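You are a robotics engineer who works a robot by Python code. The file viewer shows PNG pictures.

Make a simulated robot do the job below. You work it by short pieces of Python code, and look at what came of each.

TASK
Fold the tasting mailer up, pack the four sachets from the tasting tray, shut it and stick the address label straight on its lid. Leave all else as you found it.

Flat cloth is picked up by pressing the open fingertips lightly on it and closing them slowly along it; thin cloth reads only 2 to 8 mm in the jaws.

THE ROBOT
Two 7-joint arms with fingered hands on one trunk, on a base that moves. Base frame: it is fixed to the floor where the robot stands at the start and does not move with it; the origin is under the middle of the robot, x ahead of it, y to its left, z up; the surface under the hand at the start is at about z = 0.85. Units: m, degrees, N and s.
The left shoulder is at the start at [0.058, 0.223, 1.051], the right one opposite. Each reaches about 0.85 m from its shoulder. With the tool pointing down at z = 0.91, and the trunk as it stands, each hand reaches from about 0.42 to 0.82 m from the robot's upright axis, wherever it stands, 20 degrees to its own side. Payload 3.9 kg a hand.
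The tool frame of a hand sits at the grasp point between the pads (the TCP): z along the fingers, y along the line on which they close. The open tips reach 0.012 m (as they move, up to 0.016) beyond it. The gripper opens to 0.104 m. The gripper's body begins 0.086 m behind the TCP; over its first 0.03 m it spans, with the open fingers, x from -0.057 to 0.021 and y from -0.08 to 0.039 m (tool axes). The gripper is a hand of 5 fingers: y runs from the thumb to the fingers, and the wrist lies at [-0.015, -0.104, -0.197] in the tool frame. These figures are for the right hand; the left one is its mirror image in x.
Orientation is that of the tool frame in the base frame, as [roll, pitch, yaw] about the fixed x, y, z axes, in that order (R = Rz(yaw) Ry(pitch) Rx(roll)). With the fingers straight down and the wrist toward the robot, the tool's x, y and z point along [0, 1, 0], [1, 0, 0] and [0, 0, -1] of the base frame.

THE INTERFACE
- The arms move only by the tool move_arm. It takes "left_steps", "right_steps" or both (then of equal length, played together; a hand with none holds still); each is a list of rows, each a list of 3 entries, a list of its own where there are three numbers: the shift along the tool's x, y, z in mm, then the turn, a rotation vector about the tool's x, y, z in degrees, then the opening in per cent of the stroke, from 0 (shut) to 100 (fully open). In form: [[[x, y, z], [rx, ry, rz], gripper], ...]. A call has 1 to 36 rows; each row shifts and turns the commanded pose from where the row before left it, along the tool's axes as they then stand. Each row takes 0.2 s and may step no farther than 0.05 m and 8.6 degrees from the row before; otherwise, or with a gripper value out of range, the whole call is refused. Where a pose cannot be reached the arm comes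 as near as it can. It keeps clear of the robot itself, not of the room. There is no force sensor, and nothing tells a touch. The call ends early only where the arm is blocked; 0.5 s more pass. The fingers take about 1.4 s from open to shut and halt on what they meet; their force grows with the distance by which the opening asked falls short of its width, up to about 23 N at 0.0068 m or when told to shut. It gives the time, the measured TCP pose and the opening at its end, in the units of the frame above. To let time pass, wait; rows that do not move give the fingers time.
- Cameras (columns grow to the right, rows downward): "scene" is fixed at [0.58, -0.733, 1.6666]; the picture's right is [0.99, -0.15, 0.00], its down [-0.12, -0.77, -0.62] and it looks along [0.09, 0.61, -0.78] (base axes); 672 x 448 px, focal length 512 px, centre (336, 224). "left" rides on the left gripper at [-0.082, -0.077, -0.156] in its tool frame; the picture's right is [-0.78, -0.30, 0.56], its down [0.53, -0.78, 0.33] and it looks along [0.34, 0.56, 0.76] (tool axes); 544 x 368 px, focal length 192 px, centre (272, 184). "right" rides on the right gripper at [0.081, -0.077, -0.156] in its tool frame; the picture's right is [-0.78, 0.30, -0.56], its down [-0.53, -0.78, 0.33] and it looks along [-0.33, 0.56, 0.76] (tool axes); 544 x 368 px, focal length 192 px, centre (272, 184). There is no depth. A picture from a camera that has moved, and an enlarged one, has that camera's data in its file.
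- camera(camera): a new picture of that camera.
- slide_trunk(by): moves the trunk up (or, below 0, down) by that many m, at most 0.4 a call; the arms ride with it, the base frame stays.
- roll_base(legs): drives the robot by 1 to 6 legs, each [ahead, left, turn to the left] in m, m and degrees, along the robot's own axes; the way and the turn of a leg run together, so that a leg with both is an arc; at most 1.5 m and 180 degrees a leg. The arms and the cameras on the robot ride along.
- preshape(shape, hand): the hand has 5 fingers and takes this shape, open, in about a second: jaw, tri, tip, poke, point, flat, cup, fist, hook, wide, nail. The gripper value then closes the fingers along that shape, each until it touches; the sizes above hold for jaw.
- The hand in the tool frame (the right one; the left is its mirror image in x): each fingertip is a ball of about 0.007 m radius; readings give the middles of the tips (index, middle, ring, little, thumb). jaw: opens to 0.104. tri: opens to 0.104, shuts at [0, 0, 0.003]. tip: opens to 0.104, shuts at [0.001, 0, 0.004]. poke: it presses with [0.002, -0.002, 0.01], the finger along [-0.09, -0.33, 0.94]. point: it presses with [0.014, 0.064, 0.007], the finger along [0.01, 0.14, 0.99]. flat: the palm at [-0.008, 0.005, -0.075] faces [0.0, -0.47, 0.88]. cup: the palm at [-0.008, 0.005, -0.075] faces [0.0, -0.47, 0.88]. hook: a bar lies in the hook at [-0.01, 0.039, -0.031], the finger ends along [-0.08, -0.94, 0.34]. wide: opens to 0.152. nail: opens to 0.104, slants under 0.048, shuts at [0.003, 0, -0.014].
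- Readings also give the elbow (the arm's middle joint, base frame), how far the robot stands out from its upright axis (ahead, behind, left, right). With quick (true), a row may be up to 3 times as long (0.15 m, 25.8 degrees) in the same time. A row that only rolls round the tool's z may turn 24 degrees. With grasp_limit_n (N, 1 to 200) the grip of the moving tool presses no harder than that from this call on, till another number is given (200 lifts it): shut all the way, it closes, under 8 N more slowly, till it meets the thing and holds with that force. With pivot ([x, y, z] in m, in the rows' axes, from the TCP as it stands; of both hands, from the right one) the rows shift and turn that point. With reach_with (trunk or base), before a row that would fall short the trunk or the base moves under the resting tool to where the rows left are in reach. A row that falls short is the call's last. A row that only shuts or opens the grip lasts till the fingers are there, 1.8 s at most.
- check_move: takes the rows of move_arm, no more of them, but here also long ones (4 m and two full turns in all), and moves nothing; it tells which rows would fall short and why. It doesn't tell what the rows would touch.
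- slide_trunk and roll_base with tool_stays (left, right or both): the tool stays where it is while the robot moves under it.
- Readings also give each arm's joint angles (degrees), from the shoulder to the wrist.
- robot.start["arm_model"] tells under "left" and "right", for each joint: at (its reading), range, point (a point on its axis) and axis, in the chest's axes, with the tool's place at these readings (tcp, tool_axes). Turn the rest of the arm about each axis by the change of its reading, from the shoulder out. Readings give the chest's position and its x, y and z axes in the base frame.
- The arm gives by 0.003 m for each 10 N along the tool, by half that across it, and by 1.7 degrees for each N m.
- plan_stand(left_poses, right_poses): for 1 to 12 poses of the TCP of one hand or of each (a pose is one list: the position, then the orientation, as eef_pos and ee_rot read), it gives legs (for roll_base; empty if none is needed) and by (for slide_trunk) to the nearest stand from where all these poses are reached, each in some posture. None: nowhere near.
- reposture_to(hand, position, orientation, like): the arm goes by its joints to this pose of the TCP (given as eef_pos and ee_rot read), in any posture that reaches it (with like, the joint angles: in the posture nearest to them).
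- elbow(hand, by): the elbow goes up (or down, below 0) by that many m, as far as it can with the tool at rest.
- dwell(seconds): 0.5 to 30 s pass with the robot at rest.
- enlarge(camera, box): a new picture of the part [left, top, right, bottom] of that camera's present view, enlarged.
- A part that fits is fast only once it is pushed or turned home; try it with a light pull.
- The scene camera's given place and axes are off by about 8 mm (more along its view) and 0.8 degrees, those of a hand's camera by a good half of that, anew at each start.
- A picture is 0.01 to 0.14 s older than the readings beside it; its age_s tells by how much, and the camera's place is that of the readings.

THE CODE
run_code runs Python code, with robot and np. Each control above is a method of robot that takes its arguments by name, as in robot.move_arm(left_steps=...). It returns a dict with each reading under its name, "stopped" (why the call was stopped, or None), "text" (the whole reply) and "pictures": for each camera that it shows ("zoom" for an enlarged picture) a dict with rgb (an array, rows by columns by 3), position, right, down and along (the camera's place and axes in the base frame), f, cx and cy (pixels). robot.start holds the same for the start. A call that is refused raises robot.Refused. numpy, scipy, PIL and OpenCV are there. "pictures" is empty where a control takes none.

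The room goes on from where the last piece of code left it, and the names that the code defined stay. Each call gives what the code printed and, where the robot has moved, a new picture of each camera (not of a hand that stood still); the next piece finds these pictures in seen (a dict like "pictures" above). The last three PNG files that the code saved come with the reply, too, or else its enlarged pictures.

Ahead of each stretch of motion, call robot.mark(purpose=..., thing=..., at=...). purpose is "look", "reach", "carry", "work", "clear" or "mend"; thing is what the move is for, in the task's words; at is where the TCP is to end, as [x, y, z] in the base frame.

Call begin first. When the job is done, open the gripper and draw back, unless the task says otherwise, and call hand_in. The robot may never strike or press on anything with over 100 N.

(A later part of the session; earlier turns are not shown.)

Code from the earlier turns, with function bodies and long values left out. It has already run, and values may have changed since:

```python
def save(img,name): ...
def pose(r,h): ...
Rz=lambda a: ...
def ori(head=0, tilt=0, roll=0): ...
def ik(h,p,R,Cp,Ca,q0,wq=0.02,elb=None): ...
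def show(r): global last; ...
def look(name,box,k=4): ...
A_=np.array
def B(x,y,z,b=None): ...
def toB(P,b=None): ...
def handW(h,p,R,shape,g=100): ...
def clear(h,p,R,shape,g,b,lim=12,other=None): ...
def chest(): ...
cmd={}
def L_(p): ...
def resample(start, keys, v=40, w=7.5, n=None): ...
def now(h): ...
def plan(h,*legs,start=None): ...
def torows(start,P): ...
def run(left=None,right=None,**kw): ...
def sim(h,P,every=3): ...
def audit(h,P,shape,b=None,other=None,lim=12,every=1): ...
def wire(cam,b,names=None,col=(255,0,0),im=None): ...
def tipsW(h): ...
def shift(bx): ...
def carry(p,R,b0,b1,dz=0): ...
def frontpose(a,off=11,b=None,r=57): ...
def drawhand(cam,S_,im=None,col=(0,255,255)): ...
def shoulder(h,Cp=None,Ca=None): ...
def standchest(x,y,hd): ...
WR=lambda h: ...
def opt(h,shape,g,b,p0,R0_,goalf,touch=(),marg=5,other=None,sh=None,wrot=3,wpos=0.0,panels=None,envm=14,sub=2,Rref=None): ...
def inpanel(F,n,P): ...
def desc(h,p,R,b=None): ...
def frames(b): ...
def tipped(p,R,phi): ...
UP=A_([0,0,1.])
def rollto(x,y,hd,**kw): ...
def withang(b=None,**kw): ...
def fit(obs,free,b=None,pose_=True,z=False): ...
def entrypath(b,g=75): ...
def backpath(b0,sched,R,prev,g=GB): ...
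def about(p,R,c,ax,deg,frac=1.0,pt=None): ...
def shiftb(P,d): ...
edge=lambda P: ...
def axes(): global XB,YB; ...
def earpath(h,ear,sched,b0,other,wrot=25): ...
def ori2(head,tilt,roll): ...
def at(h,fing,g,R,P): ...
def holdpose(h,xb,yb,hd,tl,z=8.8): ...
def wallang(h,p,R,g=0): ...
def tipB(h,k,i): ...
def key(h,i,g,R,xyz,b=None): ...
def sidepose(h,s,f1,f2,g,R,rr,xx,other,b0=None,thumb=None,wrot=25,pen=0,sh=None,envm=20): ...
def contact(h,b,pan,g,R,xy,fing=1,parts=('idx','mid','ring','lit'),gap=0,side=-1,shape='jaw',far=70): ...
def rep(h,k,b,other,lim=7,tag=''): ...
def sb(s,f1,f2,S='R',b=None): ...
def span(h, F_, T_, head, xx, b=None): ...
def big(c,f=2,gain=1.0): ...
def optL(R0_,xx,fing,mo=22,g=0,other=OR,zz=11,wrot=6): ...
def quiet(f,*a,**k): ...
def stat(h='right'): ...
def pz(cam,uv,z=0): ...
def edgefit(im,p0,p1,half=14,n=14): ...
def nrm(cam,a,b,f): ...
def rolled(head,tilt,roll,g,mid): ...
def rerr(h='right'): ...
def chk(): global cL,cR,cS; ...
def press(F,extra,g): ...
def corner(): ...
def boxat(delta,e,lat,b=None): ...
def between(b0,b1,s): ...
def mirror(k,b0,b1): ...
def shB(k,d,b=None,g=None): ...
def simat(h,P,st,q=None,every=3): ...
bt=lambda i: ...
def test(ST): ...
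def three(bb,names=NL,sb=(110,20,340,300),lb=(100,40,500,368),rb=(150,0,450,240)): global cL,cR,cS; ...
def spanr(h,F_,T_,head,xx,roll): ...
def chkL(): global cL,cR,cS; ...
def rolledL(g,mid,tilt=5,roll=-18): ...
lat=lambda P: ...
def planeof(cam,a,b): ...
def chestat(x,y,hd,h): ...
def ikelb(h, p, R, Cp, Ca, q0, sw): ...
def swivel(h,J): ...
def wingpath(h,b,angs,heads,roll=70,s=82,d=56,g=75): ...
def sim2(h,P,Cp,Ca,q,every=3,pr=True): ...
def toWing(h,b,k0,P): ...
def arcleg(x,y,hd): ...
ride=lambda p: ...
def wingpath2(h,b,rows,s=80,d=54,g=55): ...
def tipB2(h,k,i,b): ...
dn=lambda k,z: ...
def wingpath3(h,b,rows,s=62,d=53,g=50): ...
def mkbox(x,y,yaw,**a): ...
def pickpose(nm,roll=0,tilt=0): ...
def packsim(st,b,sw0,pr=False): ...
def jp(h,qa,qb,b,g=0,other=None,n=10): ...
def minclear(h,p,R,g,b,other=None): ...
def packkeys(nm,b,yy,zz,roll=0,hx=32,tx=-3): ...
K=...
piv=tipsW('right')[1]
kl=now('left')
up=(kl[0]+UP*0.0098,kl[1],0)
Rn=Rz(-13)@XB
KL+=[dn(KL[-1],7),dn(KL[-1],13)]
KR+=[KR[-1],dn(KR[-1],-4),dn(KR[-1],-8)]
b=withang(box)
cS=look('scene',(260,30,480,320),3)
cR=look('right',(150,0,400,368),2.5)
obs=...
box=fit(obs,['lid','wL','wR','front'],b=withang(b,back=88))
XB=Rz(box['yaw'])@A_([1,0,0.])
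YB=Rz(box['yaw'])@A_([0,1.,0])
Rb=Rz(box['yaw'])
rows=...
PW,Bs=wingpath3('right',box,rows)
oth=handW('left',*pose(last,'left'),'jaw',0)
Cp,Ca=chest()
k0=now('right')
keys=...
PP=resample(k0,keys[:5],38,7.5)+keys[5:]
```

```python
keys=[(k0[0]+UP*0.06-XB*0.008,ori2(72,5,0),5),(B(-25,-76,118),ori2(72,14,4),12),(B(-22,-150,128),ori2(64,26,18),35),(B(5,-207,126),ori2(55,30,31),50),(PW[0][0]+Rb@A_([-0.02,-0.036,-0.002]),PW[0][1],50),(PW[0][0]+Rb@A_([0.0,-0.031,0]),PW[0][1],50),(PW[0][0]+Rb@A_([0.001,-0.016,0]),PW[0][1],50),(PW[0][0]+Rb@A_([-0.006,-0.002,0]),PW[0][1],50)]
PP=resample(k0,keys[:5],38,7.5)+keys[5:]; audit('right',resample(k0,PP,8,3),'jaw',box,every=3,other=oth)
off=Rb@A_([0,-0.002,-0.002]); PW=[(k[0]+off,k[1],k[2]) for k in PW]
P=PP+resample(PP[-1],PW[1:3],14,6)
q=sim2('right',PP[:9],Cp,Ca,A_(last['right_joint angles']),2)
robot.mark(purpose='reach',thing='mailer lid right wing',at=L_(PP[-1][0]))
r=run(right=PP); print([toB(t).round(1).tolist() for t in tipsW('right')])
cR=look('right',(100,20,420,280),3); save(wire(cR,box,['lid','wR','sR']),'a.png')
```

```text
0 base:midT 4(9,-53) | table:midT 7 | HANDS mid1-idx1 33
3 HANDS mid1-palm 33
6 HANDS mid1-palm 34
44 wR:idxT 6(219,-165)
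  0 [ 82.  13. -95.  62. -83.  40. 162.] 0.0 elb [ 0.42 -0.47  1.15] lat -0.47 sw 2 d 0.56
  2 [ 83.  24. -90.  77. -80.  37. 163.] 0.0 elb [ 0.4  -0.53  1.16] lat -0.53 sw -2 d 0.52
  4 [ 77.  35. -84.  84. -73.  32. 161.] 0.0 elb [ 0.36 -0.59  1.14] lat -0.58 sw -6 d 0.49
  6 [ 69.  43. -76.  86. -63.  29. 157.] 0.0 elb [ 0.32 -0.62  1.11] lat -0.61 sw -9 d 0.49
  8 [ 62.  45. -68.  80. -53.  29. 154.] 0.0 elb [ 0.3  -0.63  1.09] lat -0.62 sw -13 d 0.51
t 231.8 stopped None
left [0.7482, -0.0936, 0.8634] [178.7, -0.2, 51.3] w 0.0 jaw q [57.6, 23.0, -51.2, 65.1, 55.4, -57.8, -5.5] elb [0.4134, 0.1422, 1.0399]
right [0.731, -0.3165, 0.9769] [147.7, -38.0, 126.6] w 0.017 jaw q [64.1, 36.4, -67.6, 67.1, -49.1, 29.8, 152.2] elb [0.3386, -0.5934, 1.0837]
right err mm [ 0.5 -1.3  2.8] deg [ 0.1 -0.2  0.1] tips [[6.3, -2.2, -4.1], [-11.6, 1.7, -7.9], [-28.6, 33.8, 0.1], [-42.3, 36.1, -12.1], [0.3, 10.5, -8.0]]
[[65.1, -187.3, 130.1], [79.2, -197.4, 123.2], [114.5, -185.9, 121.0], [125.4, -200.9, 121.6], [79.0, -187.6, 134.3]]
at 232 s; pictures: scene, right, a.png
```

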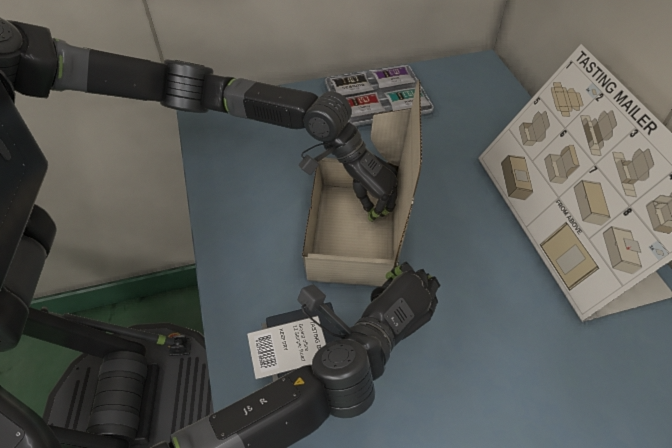

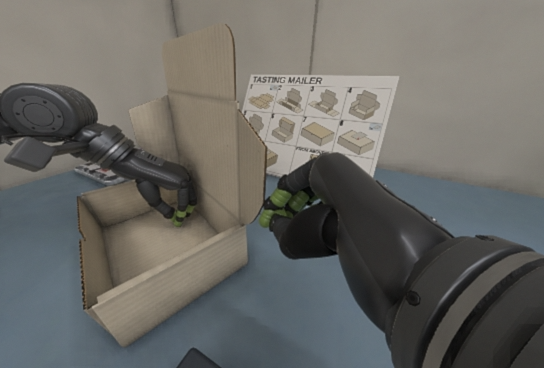

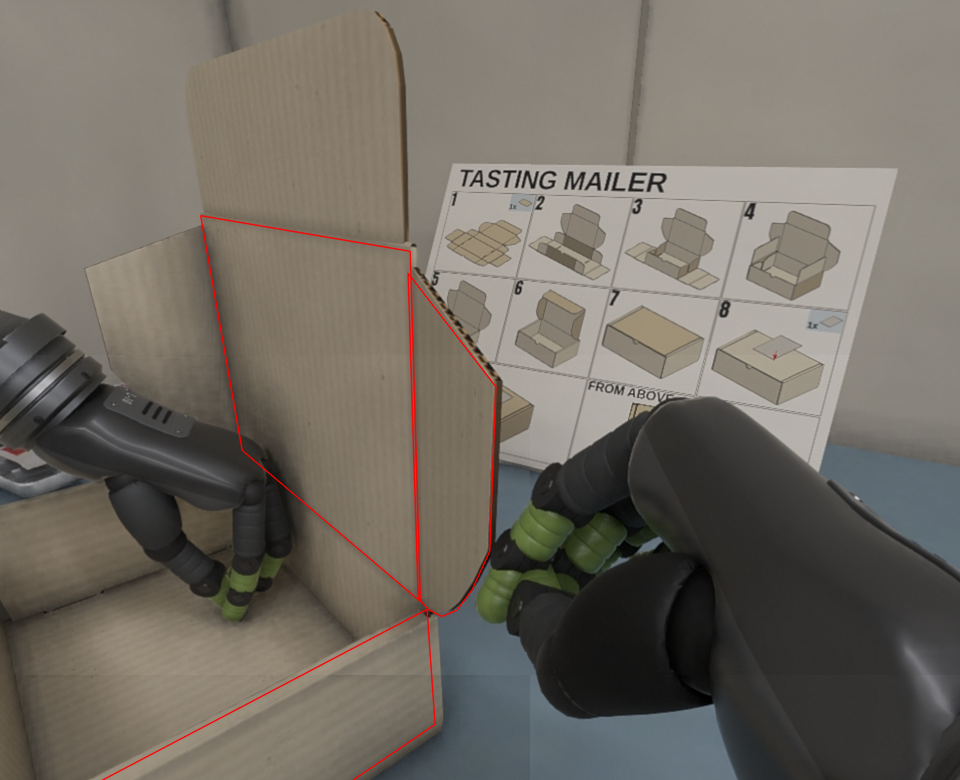

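```python
k=now('right'); kb=(k[0]-YB*0.042,k[1],100)
robot.mark(purpose='mend',thing='right hand (crossed fingers)',at=L_(kb[0]))
r=run(right=[(k[0]-YB*0.02,k[1],50),(kb[0],k[1],75),kb,kb])
```

```text
t 238.0 stopped None
left [0.7482, -0.0936, 0.8634] [178.7, -0.2, 51.3] w 0.0 jaw q [57.6, 23.0, -51.2, 65.1, 55.4, -57.8, -5.5] elb [0.4134, 0.1422, 1.0399]
right [0.721, -0.3574, 0.9765] [147.7, -38.0, 126.5] w 0.0991 jaw q [62.4, 40.1, -64.7, 66.8, -46.4, 34.0, 148.5] elb [0.321, -0.6078, 1.0818]
right err mm [ 0.4 -1.4  2.4] deg [ 0.1 -0.2 -0. ] tips [[6.3, 58.4, 3.2], [-11.7, 58.7, 4.1], [-28.9, 59.7, 1.1], [-43.0, 56.4, -19.1], [-0.1, -59.4, 2.3]]
at 238 s; pictures: scene, right
```

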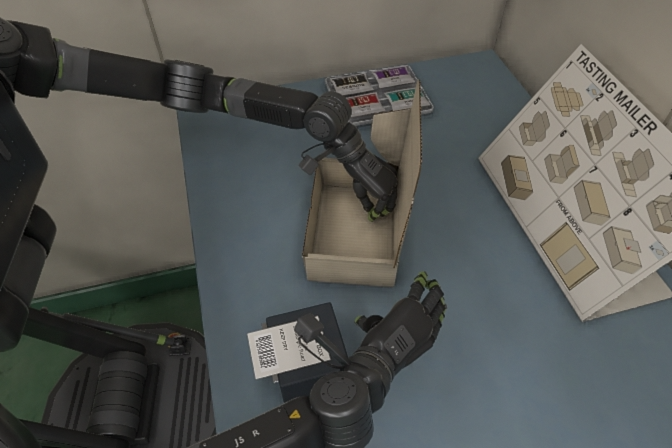

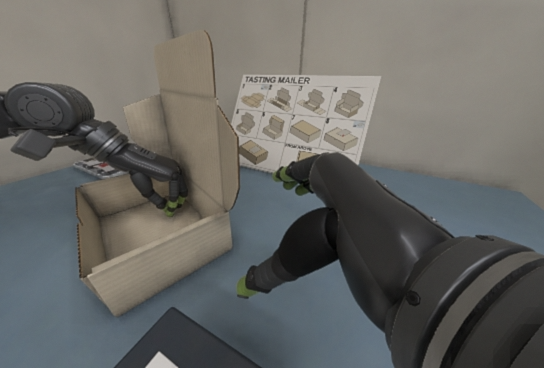

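```python
kin=(PW[0][0]+Rb@A_([-0.005,-0.001,0.001]),PW[0][1],50)
P=[(kb[0]+YB*0.004+XB*0.003,kb[1],80),(kb[0]+YB*0.012+XB*0.006,kb[1],62),(kin[0]-YB*0.018+XB*0.005,kin[1],50),(kin[0]-YB*0.006+XB*0.002,kin[1],50),kin]
P+=resample(kin,PW[1:3],13,6)
robot.mark(purpose='work',thing='mailer lid right wing',at=L_(PW[-1][0]))
r=run(right=P); print([toB(t).round(1).tolist() for t in tipsW('right')])
cR=look('right',(100,0,420,260),3); save(wire(cR,Bs[2],['lid','wR','sR']),'a.png')
cS=look('scene',(280,60,460,320),3); save(wire(cS,Bs[2],['base','lid','tuck','wL','wR']),'b.png')
```

```text
t 240.4 stopped None
left [0.7482, -0.0937, 0.8634] [178.6, -0.2, 51.3] w 0.0 jaw q [57.5, 23.1, -51.2, 65.3, 55.3, -57.7, -5.4] elb [0.4134, 0.1446, 1.0377]
right [0.6894, -0.2994, 0.9703] [144.7, -32.2, 134.3] w 0.0532 jaw q [60.5, 40.0, -66.7, 76.6, -49.2, 28.7, 145.5] elb [0.3195, -0.6084, 1.0728]
right err mm [ 0.5 -1.7  3.3] deg [ 0.3 -0.  -0.2] tips [[5.4, 34.4, 4.4], [-11.9, 33.8, 4.2], [-27.7, 34.7, -0.4], [-41.9, 35.6, -11.7], [0.5, -34.3, 3.0]]
[[45.7, -155.8, 134.5], [57.7, -164.1, 125.1], [69.9, -174.0, 120.3], [81.4, -188.1, 121.0], [1.6, -195.4, 99.2]]
at 241 s; pictures: scene, right, a.png, b.png
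```

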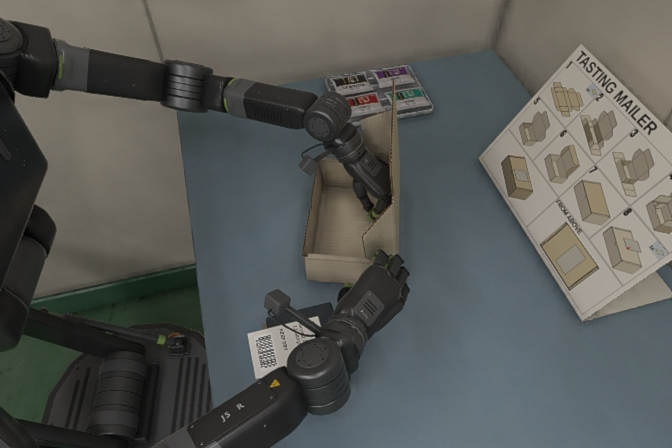

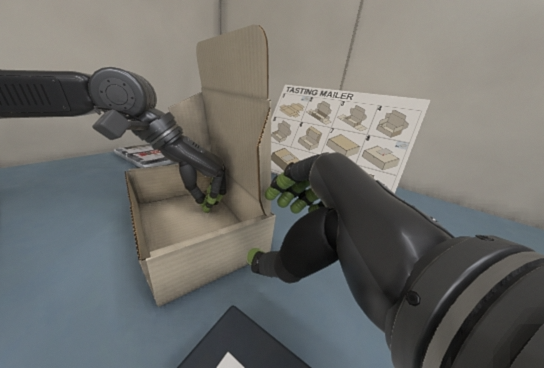

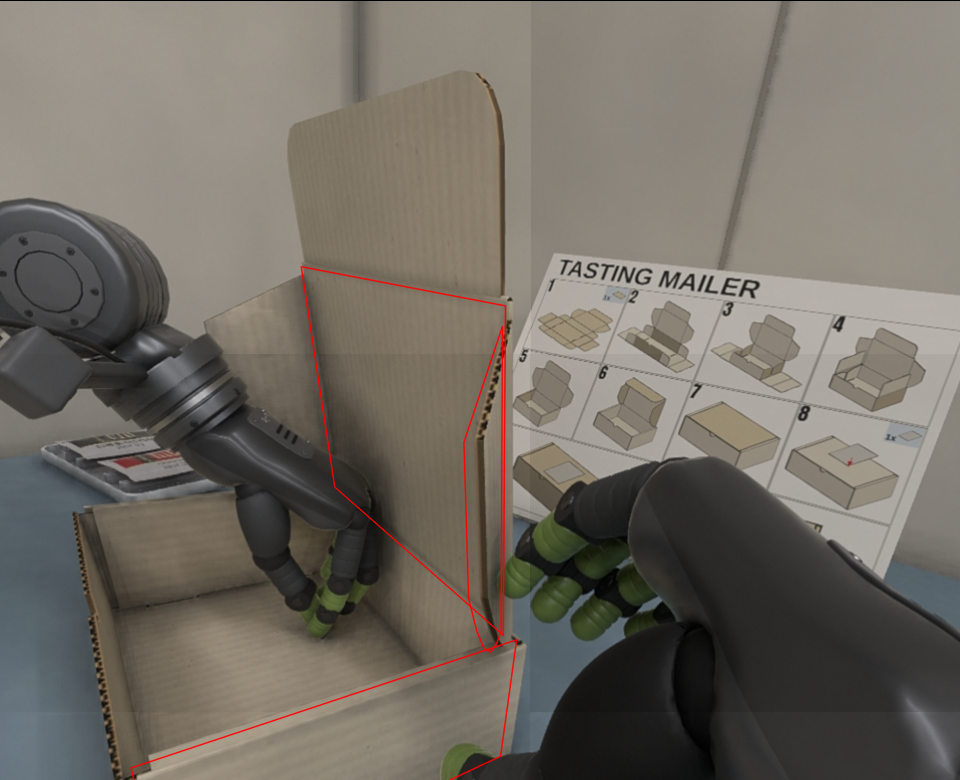

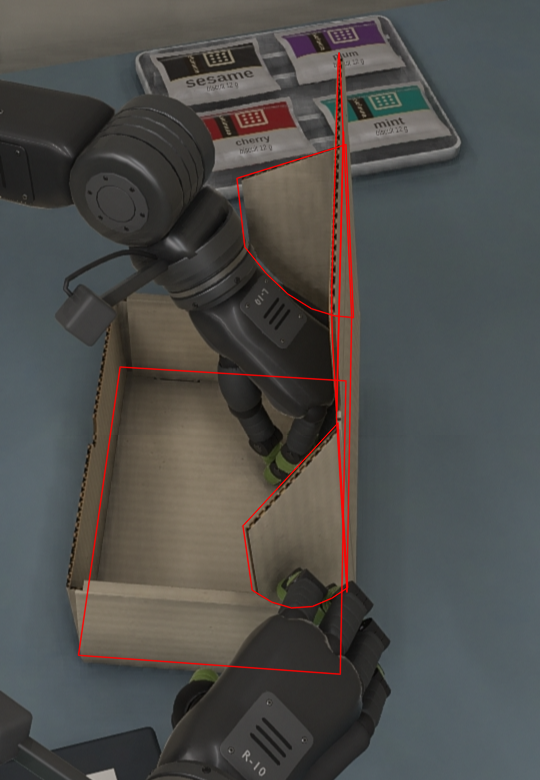

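```python
PW2=[(k[0]+Rb@A_([dx,0.001,0.001]),k[1],k[2]) for k,dx in zip(PW[3:],(-0.002,-0.003,-0.002,-0.001))]
P=plan('right',(PW2,13,5)); P+=[P[-1]]; Cp,Ca=chest()
sim2('right',P,Cp,Ca,A_(last['right_joint angles']),2)
robot.mark(purpose='work',thing='mailer lid right wing',at=L_(PW2[-1][0]))
r=run(right=P); print([toB(t).round(1).tolist() for t in tipsW('right')])
cR=look('right',(100,0,420,260),3); save(wire(cR,Bs[6],['lid','wR','sR']),'a.png')
cS=look('scene',(280,60,460,320),3); save(wire(cS,Bs[6],['base','lid','tuck','wL','wR']),'b.png')
```

```text
0 [ 60.  40. -67.  78. -50.  27. 144.] 0.0 elb [ 0.32 -0.61  1.07] lat -0.59 sw -16 d 0.51
  2 [ 62.  39. -71.  82. -55.  19. 147.] 0.0 elb [ 0.32 -0.6   1.07] lat -0.59 sw -14 d 0.50
  4 [ 71.  38. -87.  86. -57.   2. 153.] 0.0 elb [ 0.34 -0.6   1.11] lat -0.59 sw -3 d 0.49
  6 [  81.   34. -105.   88.  -43.  -17.  146.] 0.0 elb [ 0.37 -0.58  1.15] lat -0.58 sw 10 d 0.48
  7 [  81.   34. -105.   88.  -43.  -17.  146.] 0.0 elb [ 0.37 -0.58  1.15] lat -0.58 sw 10 d 0.48
t 243.6 stopped None
left [0.7492, -0.0932, 0.8636] [179.0, 0.0, 51.2] w 0.0 jaw q [57.8, 23.0, -51.2, 65.1, 55.6, -58.1, -5.6] elb [0.4151, 0.1429, 1.0361]
right [0.7118, -0.2283, 0.9775] [136.7, -16.2, 124.4] w 0.0517 jaw q [83.9, 34.1, -107.4, 88.8, -44.5, -18.8, 148.8] elb [0.3719, -0.5841, 1.1547]
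right err mm [-1.4 -3.5  3.7] deg [ 0.3 -0.1 -0. ] tips [[5.7, 34.0, 4.0], [-11.0, 33.0, 3.9], [-27.7, 34.7, -0.4], [-41.9, 35.6, -11.7], [0.5, -34.3, 3.0]]
[[49.5, -84.9, 146.2], [60.7, -96.1, 140.9], [72.4, -108.9, 140.4], [79.6, -125.0, 144.9], [9.9, -117.2, 100.5]]
at 244 s; pictures: scene, right, a.png, b.png
```

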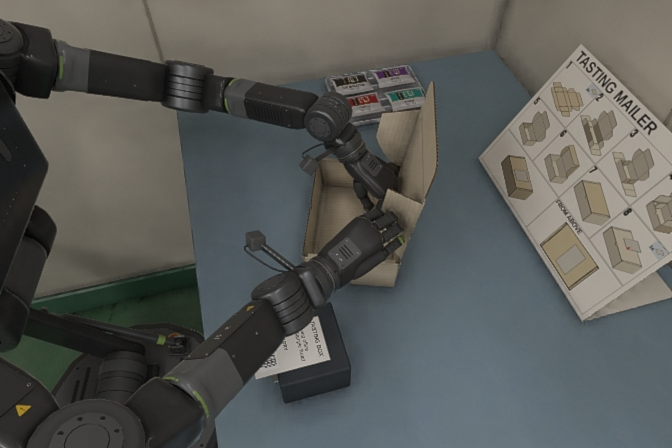

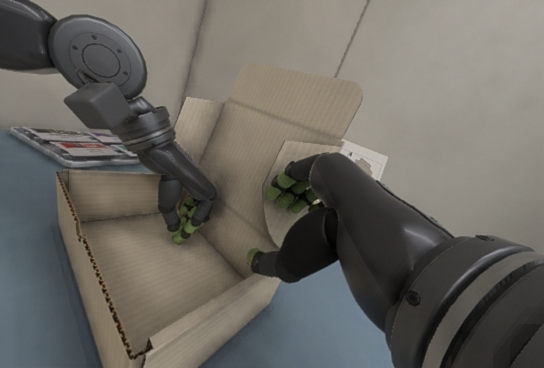

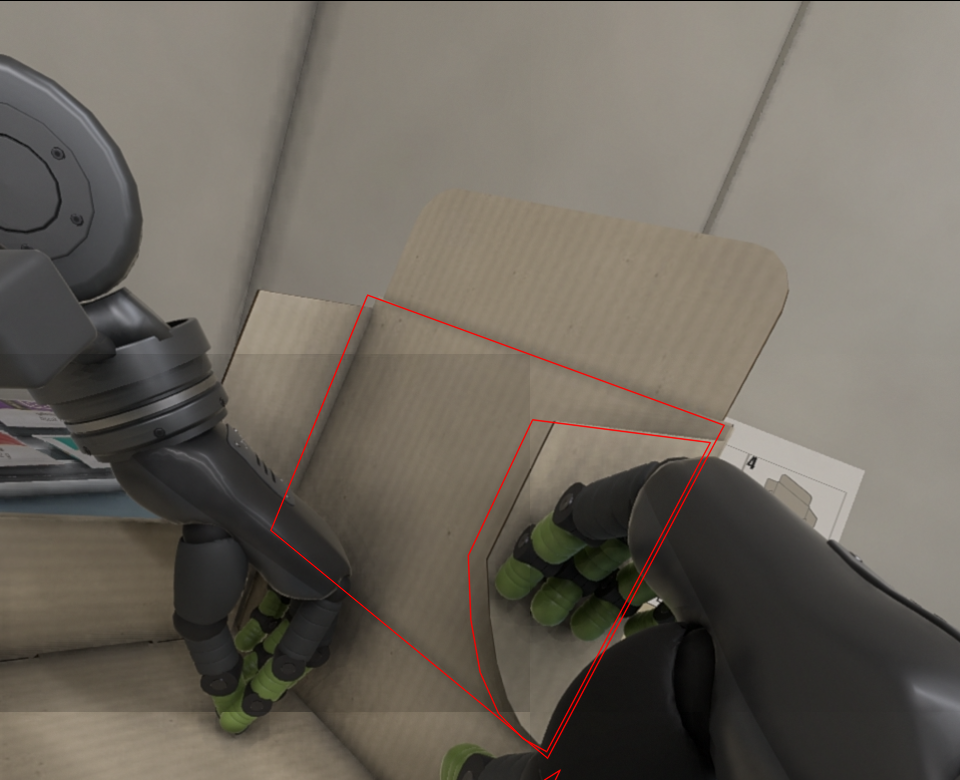

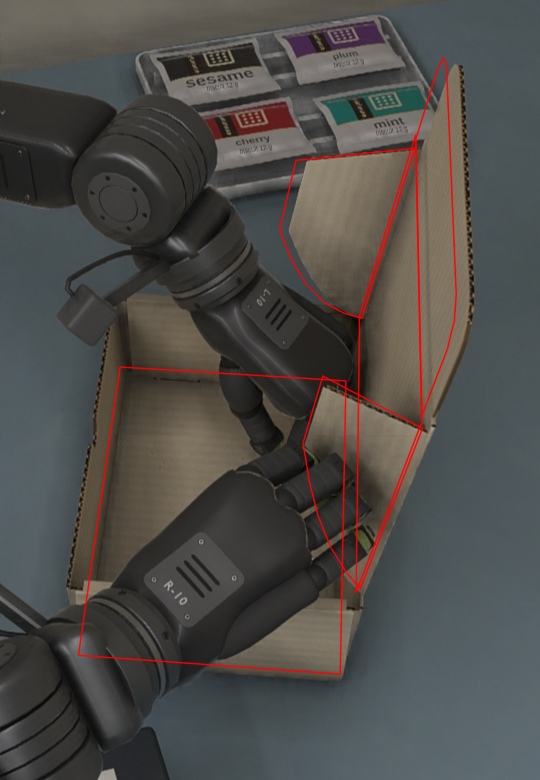

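```python
obs=[(cS,'wR',(280,-179,0),(322,383)),(cS,'lid',(310.5,-113,0),(433,428)),(cS,'lid',(310.5,113,0),(423,146)),(cS,'base',(80,-123.5,-1.3),(342,679)),(cS,'base',(-81,-123.5,-1.3),(79,662)),(cS,'wL',(280,179,0),(304,160)),(cS,'wL',(223.5,179,0),(290,229)),
(cR,'wR',(280,-179,0),(553,423)),(cR,'wR',(223.5,-179,0),(487,562)),(cR,'lid',(310.5,-113,0),(731,427)),(cR,'lid',(310.5,113,1.3),(375,305)),(cR,'wL',(280,179,0),(259,291))]
b3=fit(obs,['lid','wL','wR'],b=Bs[6])
```

```text
c [ 0.708  -0.1215  0.8525] yaw -13.7 {'front': 88.3, 'back': 87.0, 'lid': -5.4, 'wR': 128.8, 'eBR': 90.7, 'sR': 90.0, 'eFR': 90.0, 'tR': 80.0, 'iR': 101.0, 'eBL': 92.0, 'eFL': 88.0, 'sL': 90.0, 'tL': 80.0, 'iL': 101.0, 'wL': 89.0} tip None res [-1.  3.  2. -1.  4. -7. -1.  2.  2.  0.  1.  0. -4.  0. -2.  0. -4.  0.  3.  5.  2. -5. -1.  1.]
at 244 s; pictures: none, as the robot has not moved
```

```python
box=withang(b3,lid=-1,back=88,wR=87); XB=Rz(box['yaw'])@A_([1,0,0.]);YB=Rz(box['yaw'])@A_([0,1.,0]); Rb=Rz(box['yaw']); Cp,Ca=chest()
k0=now('right'); k1=(k0[0]+Rb@A_([0.0062,0.004,0]),k0[1],50)
keys=[key('right',0,50,ori2(44,43,15),(30,-104,146)),key('right',0,50,ori2(38,42,13),(22,-135,152)),key('right',0,60,ori2(22,36,6),(-15,-200,185)),(A_([0.60,-0.40,1.07]),ori(5,30,0),80)]
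PR=[k1,k1]+resample(k1,keys[:2],20,6)+resample(keys[1],keys[2:],40,7.5)
audit('right',PR[3:],'jaw',box,lim=15); sim2('right',PR,Cp,Ca,A_(last['right_joint angles']),1)
def packkeys(nm,b,yy,zz,roll=0,hx=20,tx=4,zc=108):
    p,R=pickpose(nm,roll); Y=b['yaw']
    return [(p,R,90),(p+UP*0.045,R,90),(B(-20,240,zc,b),ori(Y+hx,tx,0),90),(B(-66,172,zc,b),ori(Y+hx,tx,0),90),(B(-68,70,zc,b),ori(Y+hx-10,tx,0),90),(B(-10,yy,zc-6,b),ori(Y,1,0),90),(B(-2,yy,70,b),ori(Y,0,0),90),(B(-2,yy,zz,b),ori(Y,0,0),90)]
for st in[(0.112,-0.095,-45,1.24),(0.115,-0.10,-48,1.24),(0.112,-0.09,-43,1.2)]:
    for sw in(-50,-44):
        K=packsim(st,box,sw)
audit('left',resample(K[1][0],K[1][1:],10,8),'jaw',box,lim=14,every=2)
```

```text
0 wR:idx2 -10(250,-173)
1 wR:idxT -5(228,-173)
2 wR:idxT 11(231,-178)
  0 [  83.   32. -107.   86.  -45.  -18.  149.] 0.0 elb [ 0.37 -0.58  1.15] lat -0.57 sw 12 d 0.49
  1 [  83.   32. -107.   86.  -45.  -18.  149.] 0.0 elb [ 0.37 -0.58  1.15] lat -0.57 sw 12 d 0.49
  2 [  86.   35. -111.   91.  -40.  -23.  146.] 0.0 elb [ 0.37 -0.59  1.17] lat -0.58 sw 15 d 0.47
  3 [  88.   37. -114.   96.  -36.  -27.  143.] 0.0 elb [ 0.36 -0.6   1.18] lat -0.59 sw 17 d 0.45
  4 [  91.   38. -117.  100.  -31.  -32.  139.] 0.0 elb [ 0.36 -0.6   1.19] lat -0.60 sw 19 d 0.43
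  5 [  93.   40. -119.  104.  -27.  -36.  136.] 0.0 elb [ 0.35 -0.61  1.2 ] lat -0.60 sw 20 d 0.42
  6 [ 100.   41. -124.  114.  -15.  -46.  128.] 0.0 elb [ 0.34 -0.62  1.23] lat -0.61 sw 23 d 0.38
  7 [ 106.   43. -127.  121.   -5.  -55.  122.] 0.0 elb [ 0.33 -0.62  1.25] lat -0.61 sw 24 d 0.34
  8 [ 112.   45. -129.  126.    3.  -58.  117.] 0.0 elb [ 0.32 -0.63  1.27] lat -0.62 sw 25 d 0.32
  9 [ 119.   50. -132.  128.   10.  -54.  110.] 0.0 elb [ 0.29 -0.65  1.29] lat -0.64 sw 25 d 0.31
  10 [ 128.   54. -135.  128.   19.  -50.  103.] 0.0 elb [ 0.26 -0.66  1.31] lat -0.64 sw 25 d 0.31
(0.112, -0.095, -45, 1.24) [ 0.708  -0.1215] -13.735774994639991 -50 sh [0.27  0.062] lat max 0.272 zmin 0.942 d 0.297-0.592 err 0.0 
    [ -21.   20.   -2.   48.    1. -103.   -4.] [ 17.  56.  57. 131.  25. -55.  37.]
(0.112, -0.095, -45, 1.24) [ 0.708  -0.1215] -13.735774994639991 -44 sh [0.27  0.062] lat max 0.285 zmin 0.948 d 0.297-0.592 err 0.0 
    [ -25.   23.   -6.   48.    3. -102.   -3.] [ 18.  58.  56. 131.  28. -55.  43.]
(0.115, -0.1, -48, 1.24) [ 0.708  -0.1215] -13.735774994639991 -50 sh [0.281 0.049] lat max 0.263 zmin 0.941 d 0.284-0.587 err 0.0 
    [ -25.   21.    3.   50.    2. -103.   -5.] [ 13.  56.  64. 134.  26. -56.  37.]
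(0.115, -0.1, -48, 1.24) [ 0.708  -0.1215] -13.735774994639991 -44 sh [0.281 0.049] lat max 0.276 zmin 0.948 d 0.284-0.587 err 0.0 
    [ -29.   25.   -1.   50.    4. -102.   -3.] [ 13.  57.  63. 134.  29. -55.  43.]
(0.112, -0.09, -43, 1.2) [ 0.708  -0.1215] -13.735774994639991 -50 sh [0.273 0.064] lat max 0.276 zmin 0.914 d 0.284-0.577 err 0.0 
    [ -16.   24.   -8.   55.    5. -111.   -4.] [ 27.  58.  58. 134.  27. -62.  42.]
(0.112, -0.09, -43, 1.2) [ 0.708  -0.1215] -13.735774994639991 -44 sh [0.273 0.064] lat max 0.289 zmin 0.920 d 0.284-0.577 err 0.0 
    [ -20.   27.  -12.   55.    8. -110.   -2.] [ 27.  60.  57. 134.  30. -62.  48.]
0 table:idxT 20
48 wL:lit2 9(224,187)
58 back:mid1 14(155,43) | lid:mid1 14(154,43)
60 base:midT 1(52,43) | back:mid1 13(135,43) | table:midT 3
at 244 s; pictures: none, as the robot has not moved
```

```python
keys=[key('right',0,50,ori2(46,43,15),(32,-104,146)),key('right',0,50,ori2(42,42,14),(26,-137,152)),key('right',0,60,ori2(32,36,8),(5,-200,180)),(A_([0.66,-0.40,1.06]),ori(8,30,0),80)]
PR1=[k1,k1]+resample(k1,keys[:2],20,6); PR2=resample(keys[1],keys[2:],40,7.5)
sim2('right',PR1+PR2,Cp,Ca,A_(last['right_joint angles']),2)
robot.mark(purpose='work',thing='mailer lid right wing',at=L_(k1[0]))
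r=quiet(run,right=PR1[:2])
robot.mark(purpose='clear',thing='mailer lid right wing',at=L_(PR2[-1][0]))
r=run(right=PR1[2:]+PR2)
cS=look('scene',(280,50,470,320),3); save(wire(cS,box,['base','lid','tuck','wL','wR']),'b.png')
cR=look('right',(100,0,420,260),3); save(wire(cR,box,['lid','wR','sR','wL']),'a.png')
```

```text
0 [  83.   32. -107.   86.  -45.  -18.  149.] 0.0 elb [ 0.37 -0.58  1.15] lat -0.57 sw 12 d 0.49
  2 [  85.   35. -109.   91.  -42.  -21.  147.] 0.0 elb [ 0.37 -0.59  1.16] lat -0.58 sw 14 d 0.47
  4 [  89.   39. -114.   98.  -36.  -26.  142.] 0.0 elb [ 0.35 -0.61  1.18] lat -0.60 sw 17 d 0.44
  6 [  99.   44. -123.  109.  -23.  -33.  133.] 0.0 elb [ 0.33 -0.63  1.22] lat -0.62 sw 23 d 0.40
  8 [ 115.   47. -134.  117.   -5.  -39.  122.] 0.0 elb [ 0.31 -0.64  1.28] lat -0.63 sw 29 d 0.36
  10 [ 129.   43. -143.  115.   13.  -37.  114.] 0.0 elb [ 0.29 -0.62  1.34] lat -0.61 sw 36 d 0.37
t 247.5 stopped None
left [0.7494, -0.0936, 0.8635] [179.0, -0.1, 51.2] w 0.0 jaw q [57.9, 23.0, -51.6, 64.8, 55.7, -57.8, -5.6] elb [0.4136, 0.143, 1.0418]
right [0.6609, -0.4009, 1.0616] [149.7, -0.2, 98.3] w 0.0824 jaw q [116.0, 51.9, -124.9, 114.8, 20.2, -40.7, 94.3] elb [0.2847, -0.6583, 1.277]
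right err mm [ 0.9 -0.9  1.6] deg [ 0.2 -0.3  0.3] tips [[5.8, 49.1, 4.1], [-11.0, 49.2, 5.0], [-28.2, 49.2, 0.1], [-43.3, 48.2, -15.1], [0.0, -48.9, 2.5]]
at 248 s; pictures: scene, right, b.png, a.png
```

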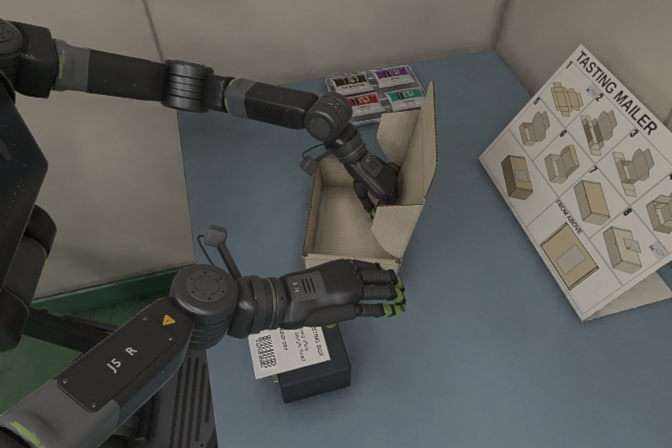

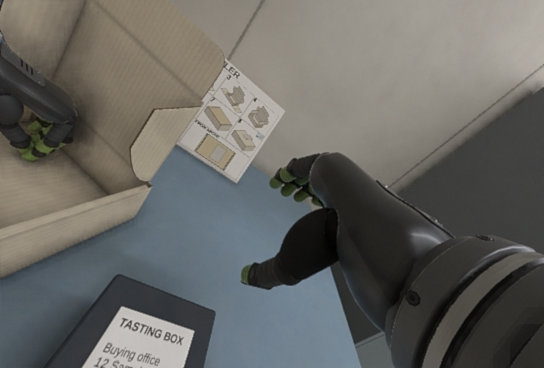

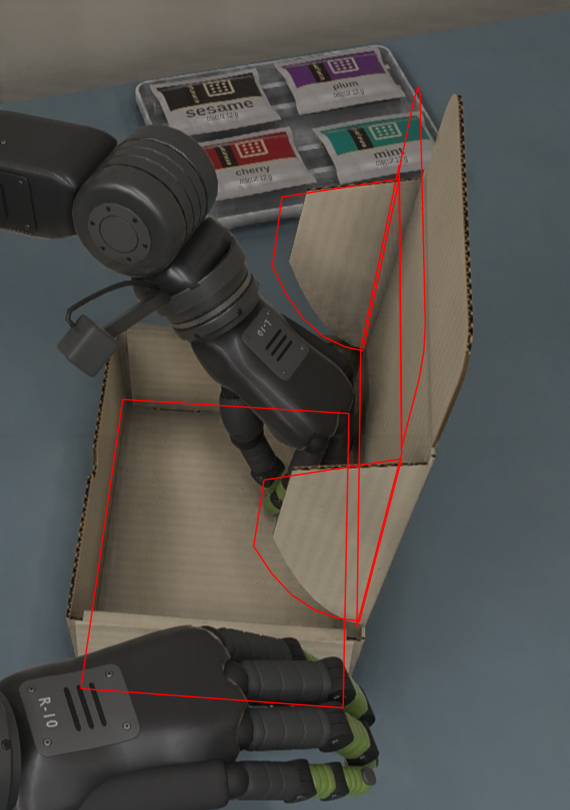

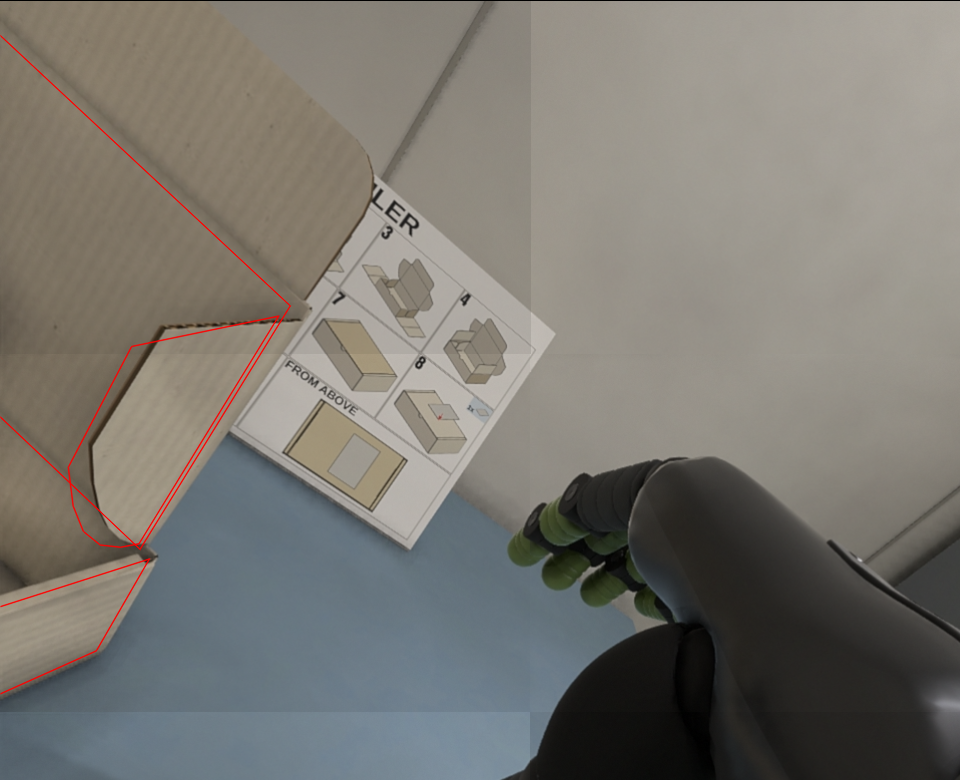

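```python
obs=[(cS,'wR',(280,-179,0),(293,469)),(cS,'wR',(223.5,-179,0),(274,536)),(cS,'lid',(310.5,-113,0),(433,456)),(cS,'lid',(310.5,113,0),(423,175)),(cS,'wL',(280,179,0),(304,190)),(cS,'wL',(223.5,179,0),(290,259)),(cR,'wR',(280,-179,0),(162,329)),(cR,'wR',(223.5,-179,0),(91,445)),(cR,'lid',(310.5,-113,0),(308,308))]
box=fit(obs,['lid','wL','wR'],b=box,pose_=False)
Cp,Ca=chest(); S=shoulder('left'); k0=now('left')
p,R=pickpose('cherry',5)
for dx in(0,0.015,0.03,0.045,0.06):
    pp=p+[dx,0,0]; P=[(k0[0]+UP*0.1,k0[1],0),(pp+UP*0.05,R,90),(pp,R,90)]
    r=robot.check_move(left_steps=torows(cmd['left'],P)); q,e,J=ik('left',pp,R,Cp,Ca,A_(last['left_joint angles']))
    print(dx,'d %.3f'%np.linalg.norm(pp+R@WR('left')-S),q.round(),r['text'][:150].replace('\n',' | '))
```

```text
c [ 0.708  -0.1215  0.8525] yaw -13.7 {'front': 88.3, 'back': 88.0, 'lid': -6.9, 'wR': 91.0, 'eBR': 90.7, 'sR': 90.0, 'eFR': 90.0, 'tR': 80.0, 'iR': 101.0, 'eBL': 92.0, 'eFL': 88.0, 'sL': 90.0, 'tL': 80.0, 'iL': 101.0, 'wL': 89.2} tip None res [-2.  1. -6. -1.  3.  2.  5. -5.  1. -0. -5. -0.  1.  1. -4.  2.  4.  6.]
0 d 0.588 [ 60.  41. -46.  50.  46. -55.  13.] every row is in reach | left fingertips at the last pose, as now bent (base frame): [[0.793, 0.234, 0.869], [0.793, 0.252, 0.87], [0.793, 0.267, 0.875],
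0.015 d 0.602 [ 63.  38. -47.  42.  47. -53.   9.] every row is in reach | left fingertips at the last pose, as now bent (base frame): [[0.808, 0.234, 0.869], [0.808, 0.252, 0.87], [0.808, 0.267, 0.875],
0.03 d 0.616 [ 67.  34. -49.  33.  49. -51.   5.] every row is in reach | left fingertips at the last pose, as now bent (base frame): [[0.823, 0.234, 0.869], [0.823, 0.252, 0.87], [0.823, 0.267, 0.875],
0.045 d 0.630 [ 74.  26. -50.  15.  54. -45.  -5.] every row is in reach | left fingertips at the last pose, as now bent (base frame): [[0.838, 0.234, 0.869], [0.838, 0.252, 0.87], [0.838, 0.267, 0.875],
0.06 d 0.645 [ 76.  23. -48.   7.  54. -42.  -9.] left hand would fall short: row 2, 3 (row 2: the arm is stretched; short by 0.004 m and 0.0 degrees; the last pose is in reach with the trunk moved by
at 248 s; pictures: scene
```

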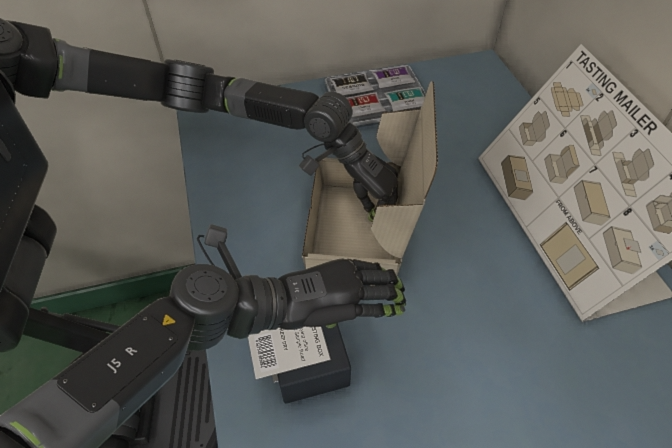

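```python
def packkeys(nm,b,yy,zz,roll=0,hx=18,tx=3,zc=108):
    p,R=pickpose(nm,min(roll,12)); Y=b['yaw']
    return [(p,R,90),(p+UP*0.045,R,90),(B(-15,240,zc,b),ori(Y+hx,tx,0),90),(B(-60,172,zc,b),ori(Y+hx,tx,0),90),(B(-62,70,zc,b),ori(Y+hx-10,tx,0),90),(B(-10,yy,zc-6,b),ori(Y,1,0),90),(B(-2,yy,70,b),ori(Y,0,0),90),(B(-2,yy,zz,b),ori(Y,0,0),90)]
for st in[(0.118,-0.10,-35,1.2),(0.118,-0.10,-38,1.24),(0.118,-0.11,-38,1.22)]:
    for sw in(-42,-34):
        K=packsim(st,box,sw)
audit('left',resample(K[1][0],K[1][1:],10,8),'jaw',box,lim=14,every=2)
out=[(k0[0]+UP*0.03-XB*0.012,k0[1],0),(B(-20,45,100),ori2(-12,2,0),30),(B(-55,80,110),ori2(0,3,0),60),(B(-55,172,110),ori2(15,3,0),85),(B(-10,245,110),ori2(18,3,0),100)]
PO=resample(k0,out,40,7.5); audit('left',PO,'jaw',box,lim=14)
q=sim2('left',PO,Cp,Ca,A_(last['left_joint angles']),2)
for s in np.linspace(0,1,6)[1:]:
    C,A=chestat(0.1088+s*0.009,-0.171+s*0.07,-4.9-s*33,1.2+0.04*s); q=sim2('left',[PO[-1]],C,A,q)
```

```text
(0.118, -0.1, -35, 1.2) [ 0.708  -0.1215] -13.735774994639991 -42 sh [0.256 0.075] lat max 0.300 zmin 0.925 d 0.312-0.593 err 0.0 
    [  -9.   23.  -20.   47.    7. -108.   -6.] [ 34.  57.  43. 128.  31. -60.  45.]
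(0.118, -0.1, -35, 1.2) [ 0.708  -0.1215] -13.735774994639991 -34 sh [0.256 0.075] lat max 0.314 zmin 0.932 d 0.312-0.593 err 0.0 
    [ -13.   26.  -25.   47.   10. -107.   -4.] [ 36.  59.  42. 128.  35. -59.  51.]
(0.118, -0.1, -38, 1.24) [ 0.708  -0.1215] -13.735774994639991 -42 sh [0.255 0.075] lat max 0.297 zmin 0.953 d 0.322-0.604 err 0.0 
    [ -16.   21.  -15.   41.    4. -101.   -7.] [ 26.  56.  45. 126.  29. -53.  42.]
(0.118, -0.1, -38, 1.24) [ 0.708  -0.1215] -13.735774994639991 -34 sh [0.255 0.075] lat max 0.311 zmin 0.959 d 0.322-0.604 err 0.0 
    [ -20.   24.  -19.   41.    6. -100.   -6.] [ 26.  58.  43. 126.  32. -53.  49.]
(0.118, -0.11, -38, 1.22) [ 0.708  -0.1215] -13.735774994639991 -42 sh [0.26  0.062] lat max 0.287 zmin 0.936 d 0.309-0.600 err 0.0 
    [ -15.   24.  -15.   44.    6. -104.   -8.] [ 27.  58.  49. 129.  31. -56.  44.]
(0.118, -0.11, -38, 1.22) [ 0.708  -0.1215] -13.735774994639991 -34 sh [0.26  0.062] lat max 0.301 zmin 0.942 d 0.309-0.600 err 0.0 
    [ -20.   27.  -20.   44.    8. -104.   -7.] [ 28.  60.  48. 129.  35. -56.  51.]
0 table:idxT 20
48 wL:lit1 13(229,187)
58 base:midT 11(52,43) | back:mid1 13(145,43) | table:midT 13
59 base:midT 1(52,43) | back:mid1 13(135,43) | table:midT 3
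0 back:lit1 13(153,68) | lid:lit1 14(150,68)
  0 [ 58.  26. -51.  72.  55. -63.  -0.] 0.0 elb [0.41 0.16 1.04] lat 0.15 sw -35 d 0.53
  2 [ 58.  32. -48.  92.  46. -74.  23.] 0.0 elb [0.4  0.19 1.05] lat 0.19 sw -35 d 0.47
  4 [ 54.  39. -45. 102.  39. -80.  37.] 0.0 elb [0.37 0.23 1.05] lat 0.23 sw -33 d 0.43
  6 [ 53.  44. -42.  97.  38. -80.  41.] 0.0 elb [0.36 0.25 1.06] lat 0.25 sw -32 d 0.45
  8 [ 57.  42. -41.  81.  40. -73.  32.] 0.0 elb [0.38 0.24 1.07] lat 0.24 sw -34 d 0.51
  0 [ 50.  52. -38.  87.  41. -73.  37.] 0.0 elb [0.38 0.27 1.08] lat 0.27 sw -29 d 0.48
  0 [ 42.  61. -35.  94.  42. -72.  44.] 0.0 elb [0.4  0.29 1.1 ] lat 0.29 sw -22 d 0.46
  0 [ 33.  72. -34.  99.  44. -67.  53.] 0.0 elb [0.41 0.32 1.14] lat 0.31 sw -12 d 0.44
  0 [ 25.  86. -37. 105.  47. -60.  66.] 0.0 elb [0.43 0.34 1.21] lat 0.33 sw 4 d 0.42
  0 [ 23.  98. -47. 109.  46. -51.  80.] 0.0 elb [0.46 0.33 1.27] lat 0.32 sw 20 d 0.40
at 248 s; pictures: none, as the robot has not moved
```

```python
p,R=pickpose('cherry',6)
out=[(k0[0]+UP*0.03-XB*0.014,k0[1],10),(B(-22,40,100),ori2(-12,2,0),45),(B(-60,80,110),ori2(0,3,0),75),(B(-60,172,110),ori2(14,3,0),100),(B(-25,270,100),ori2(19,1,3),100),(p+UP*0.06-A_([0.004,0.002,0]),R,100)]
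PO=resample(k0,out,42,7.5); audit('left',resample(k0,PO,12,8),'jaw',box,lim=14)
q=sim2('left',PO,Cp,Ca,A_(last['left_joint angles']),2)
robot.mark(purpose='reach',thing='cherry sachet',at=L_(p))
r=run(left=PO); print(lat(r['left_elbow']))
cT=look('scene',(315,55,445,135),6); save(big(cT,1.4,1.5),'b.png')
cL=look('left',(170,150,370,368),5); save(big(cL,1,1.2),'c.png')
```

```text
0 base:midT -4(35,45) | back:lit1 1(128,66) | lid:lit1 8(149,70) | table:midT -1
1 base:midT 7(31,44) | back:lit1 6(139,66) | lid:lit1 10(148,68) | table:midT 10
2 back:lit1 10(151,66) | lid:lit1 11(148,66) | table:midT 21
11 wL:lit1 14(226,200)
  0 [ 58.  26. -51.  73.  54. -63.   0.] 0.0 elb [0.41 0.16 1.04] lat 0.16 sw -35 d 0.53
  2 [ 57.  32. -48.  92.  45. -75.  23.] 0.0 elb [0.4  0.19 1.05] lat 0.19 sw -35 d 0.47
  4 [ 53.  40. -45. 103.  40. -80.  37.] 0.0 elb [0.37 0.23 1.05] lat 0.23 sw -33 d 0.42
  6 [ 52.  45. -42.  99.  38. -80.  40.] 0.0 elb [0.36 0.26 1.06] lat 0.26 sw -31 d 0.44
  8 [ 56.  45. -42.  84.  40. -76.  32.] 0.0 elb [0.36 0.26 1.07] lat 0.26 sw -32 d 0.50
  10 [ 59.  44. -42.  67.  42. -69.  20.] 0.0 elb [0.38 0.25 1.08] lat 0.25 sw -33 d 0.55
  11 [ 62.  42. -42.  57.  43. -65.  13.] 0.0 elb [0.38 0.24 1.09] lat 0.24 sw -34 d 0.57
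t 250.4 stopped None
left [0.7882, 0.2376, 0.9288] [-179.6, -5.8, 95.5] w 0.0971 jaw q [61.6, 42.5, -40.8, 57.2, 43.1, -65.0, 12.5] elb [0.3885, 0.2417, 1.0871]
right [0.6624, -0.3999, 1.0611] [149.8, -0.1, 98.4] w 0.0824 jaw q [115.9, 52.0, -124.9, 115.0, 20.0, -40.9, 94.4] elb [0.2859, -0.6558, 1.2794]
left err mm [ 0.8 -0.6 -3.4] deg [-0.2  0.4 -0.3] tips [[-6.3, 58.7, 3.5], [10.8, 58.6, 3.4], [28.4, 59.1, -0.8], [42.6, 57.4, -18.9], [0.3, -59.1, 1.3]]
0.23887823790780668
at 252 s; pictures: scene, left, b.png, c.png
```

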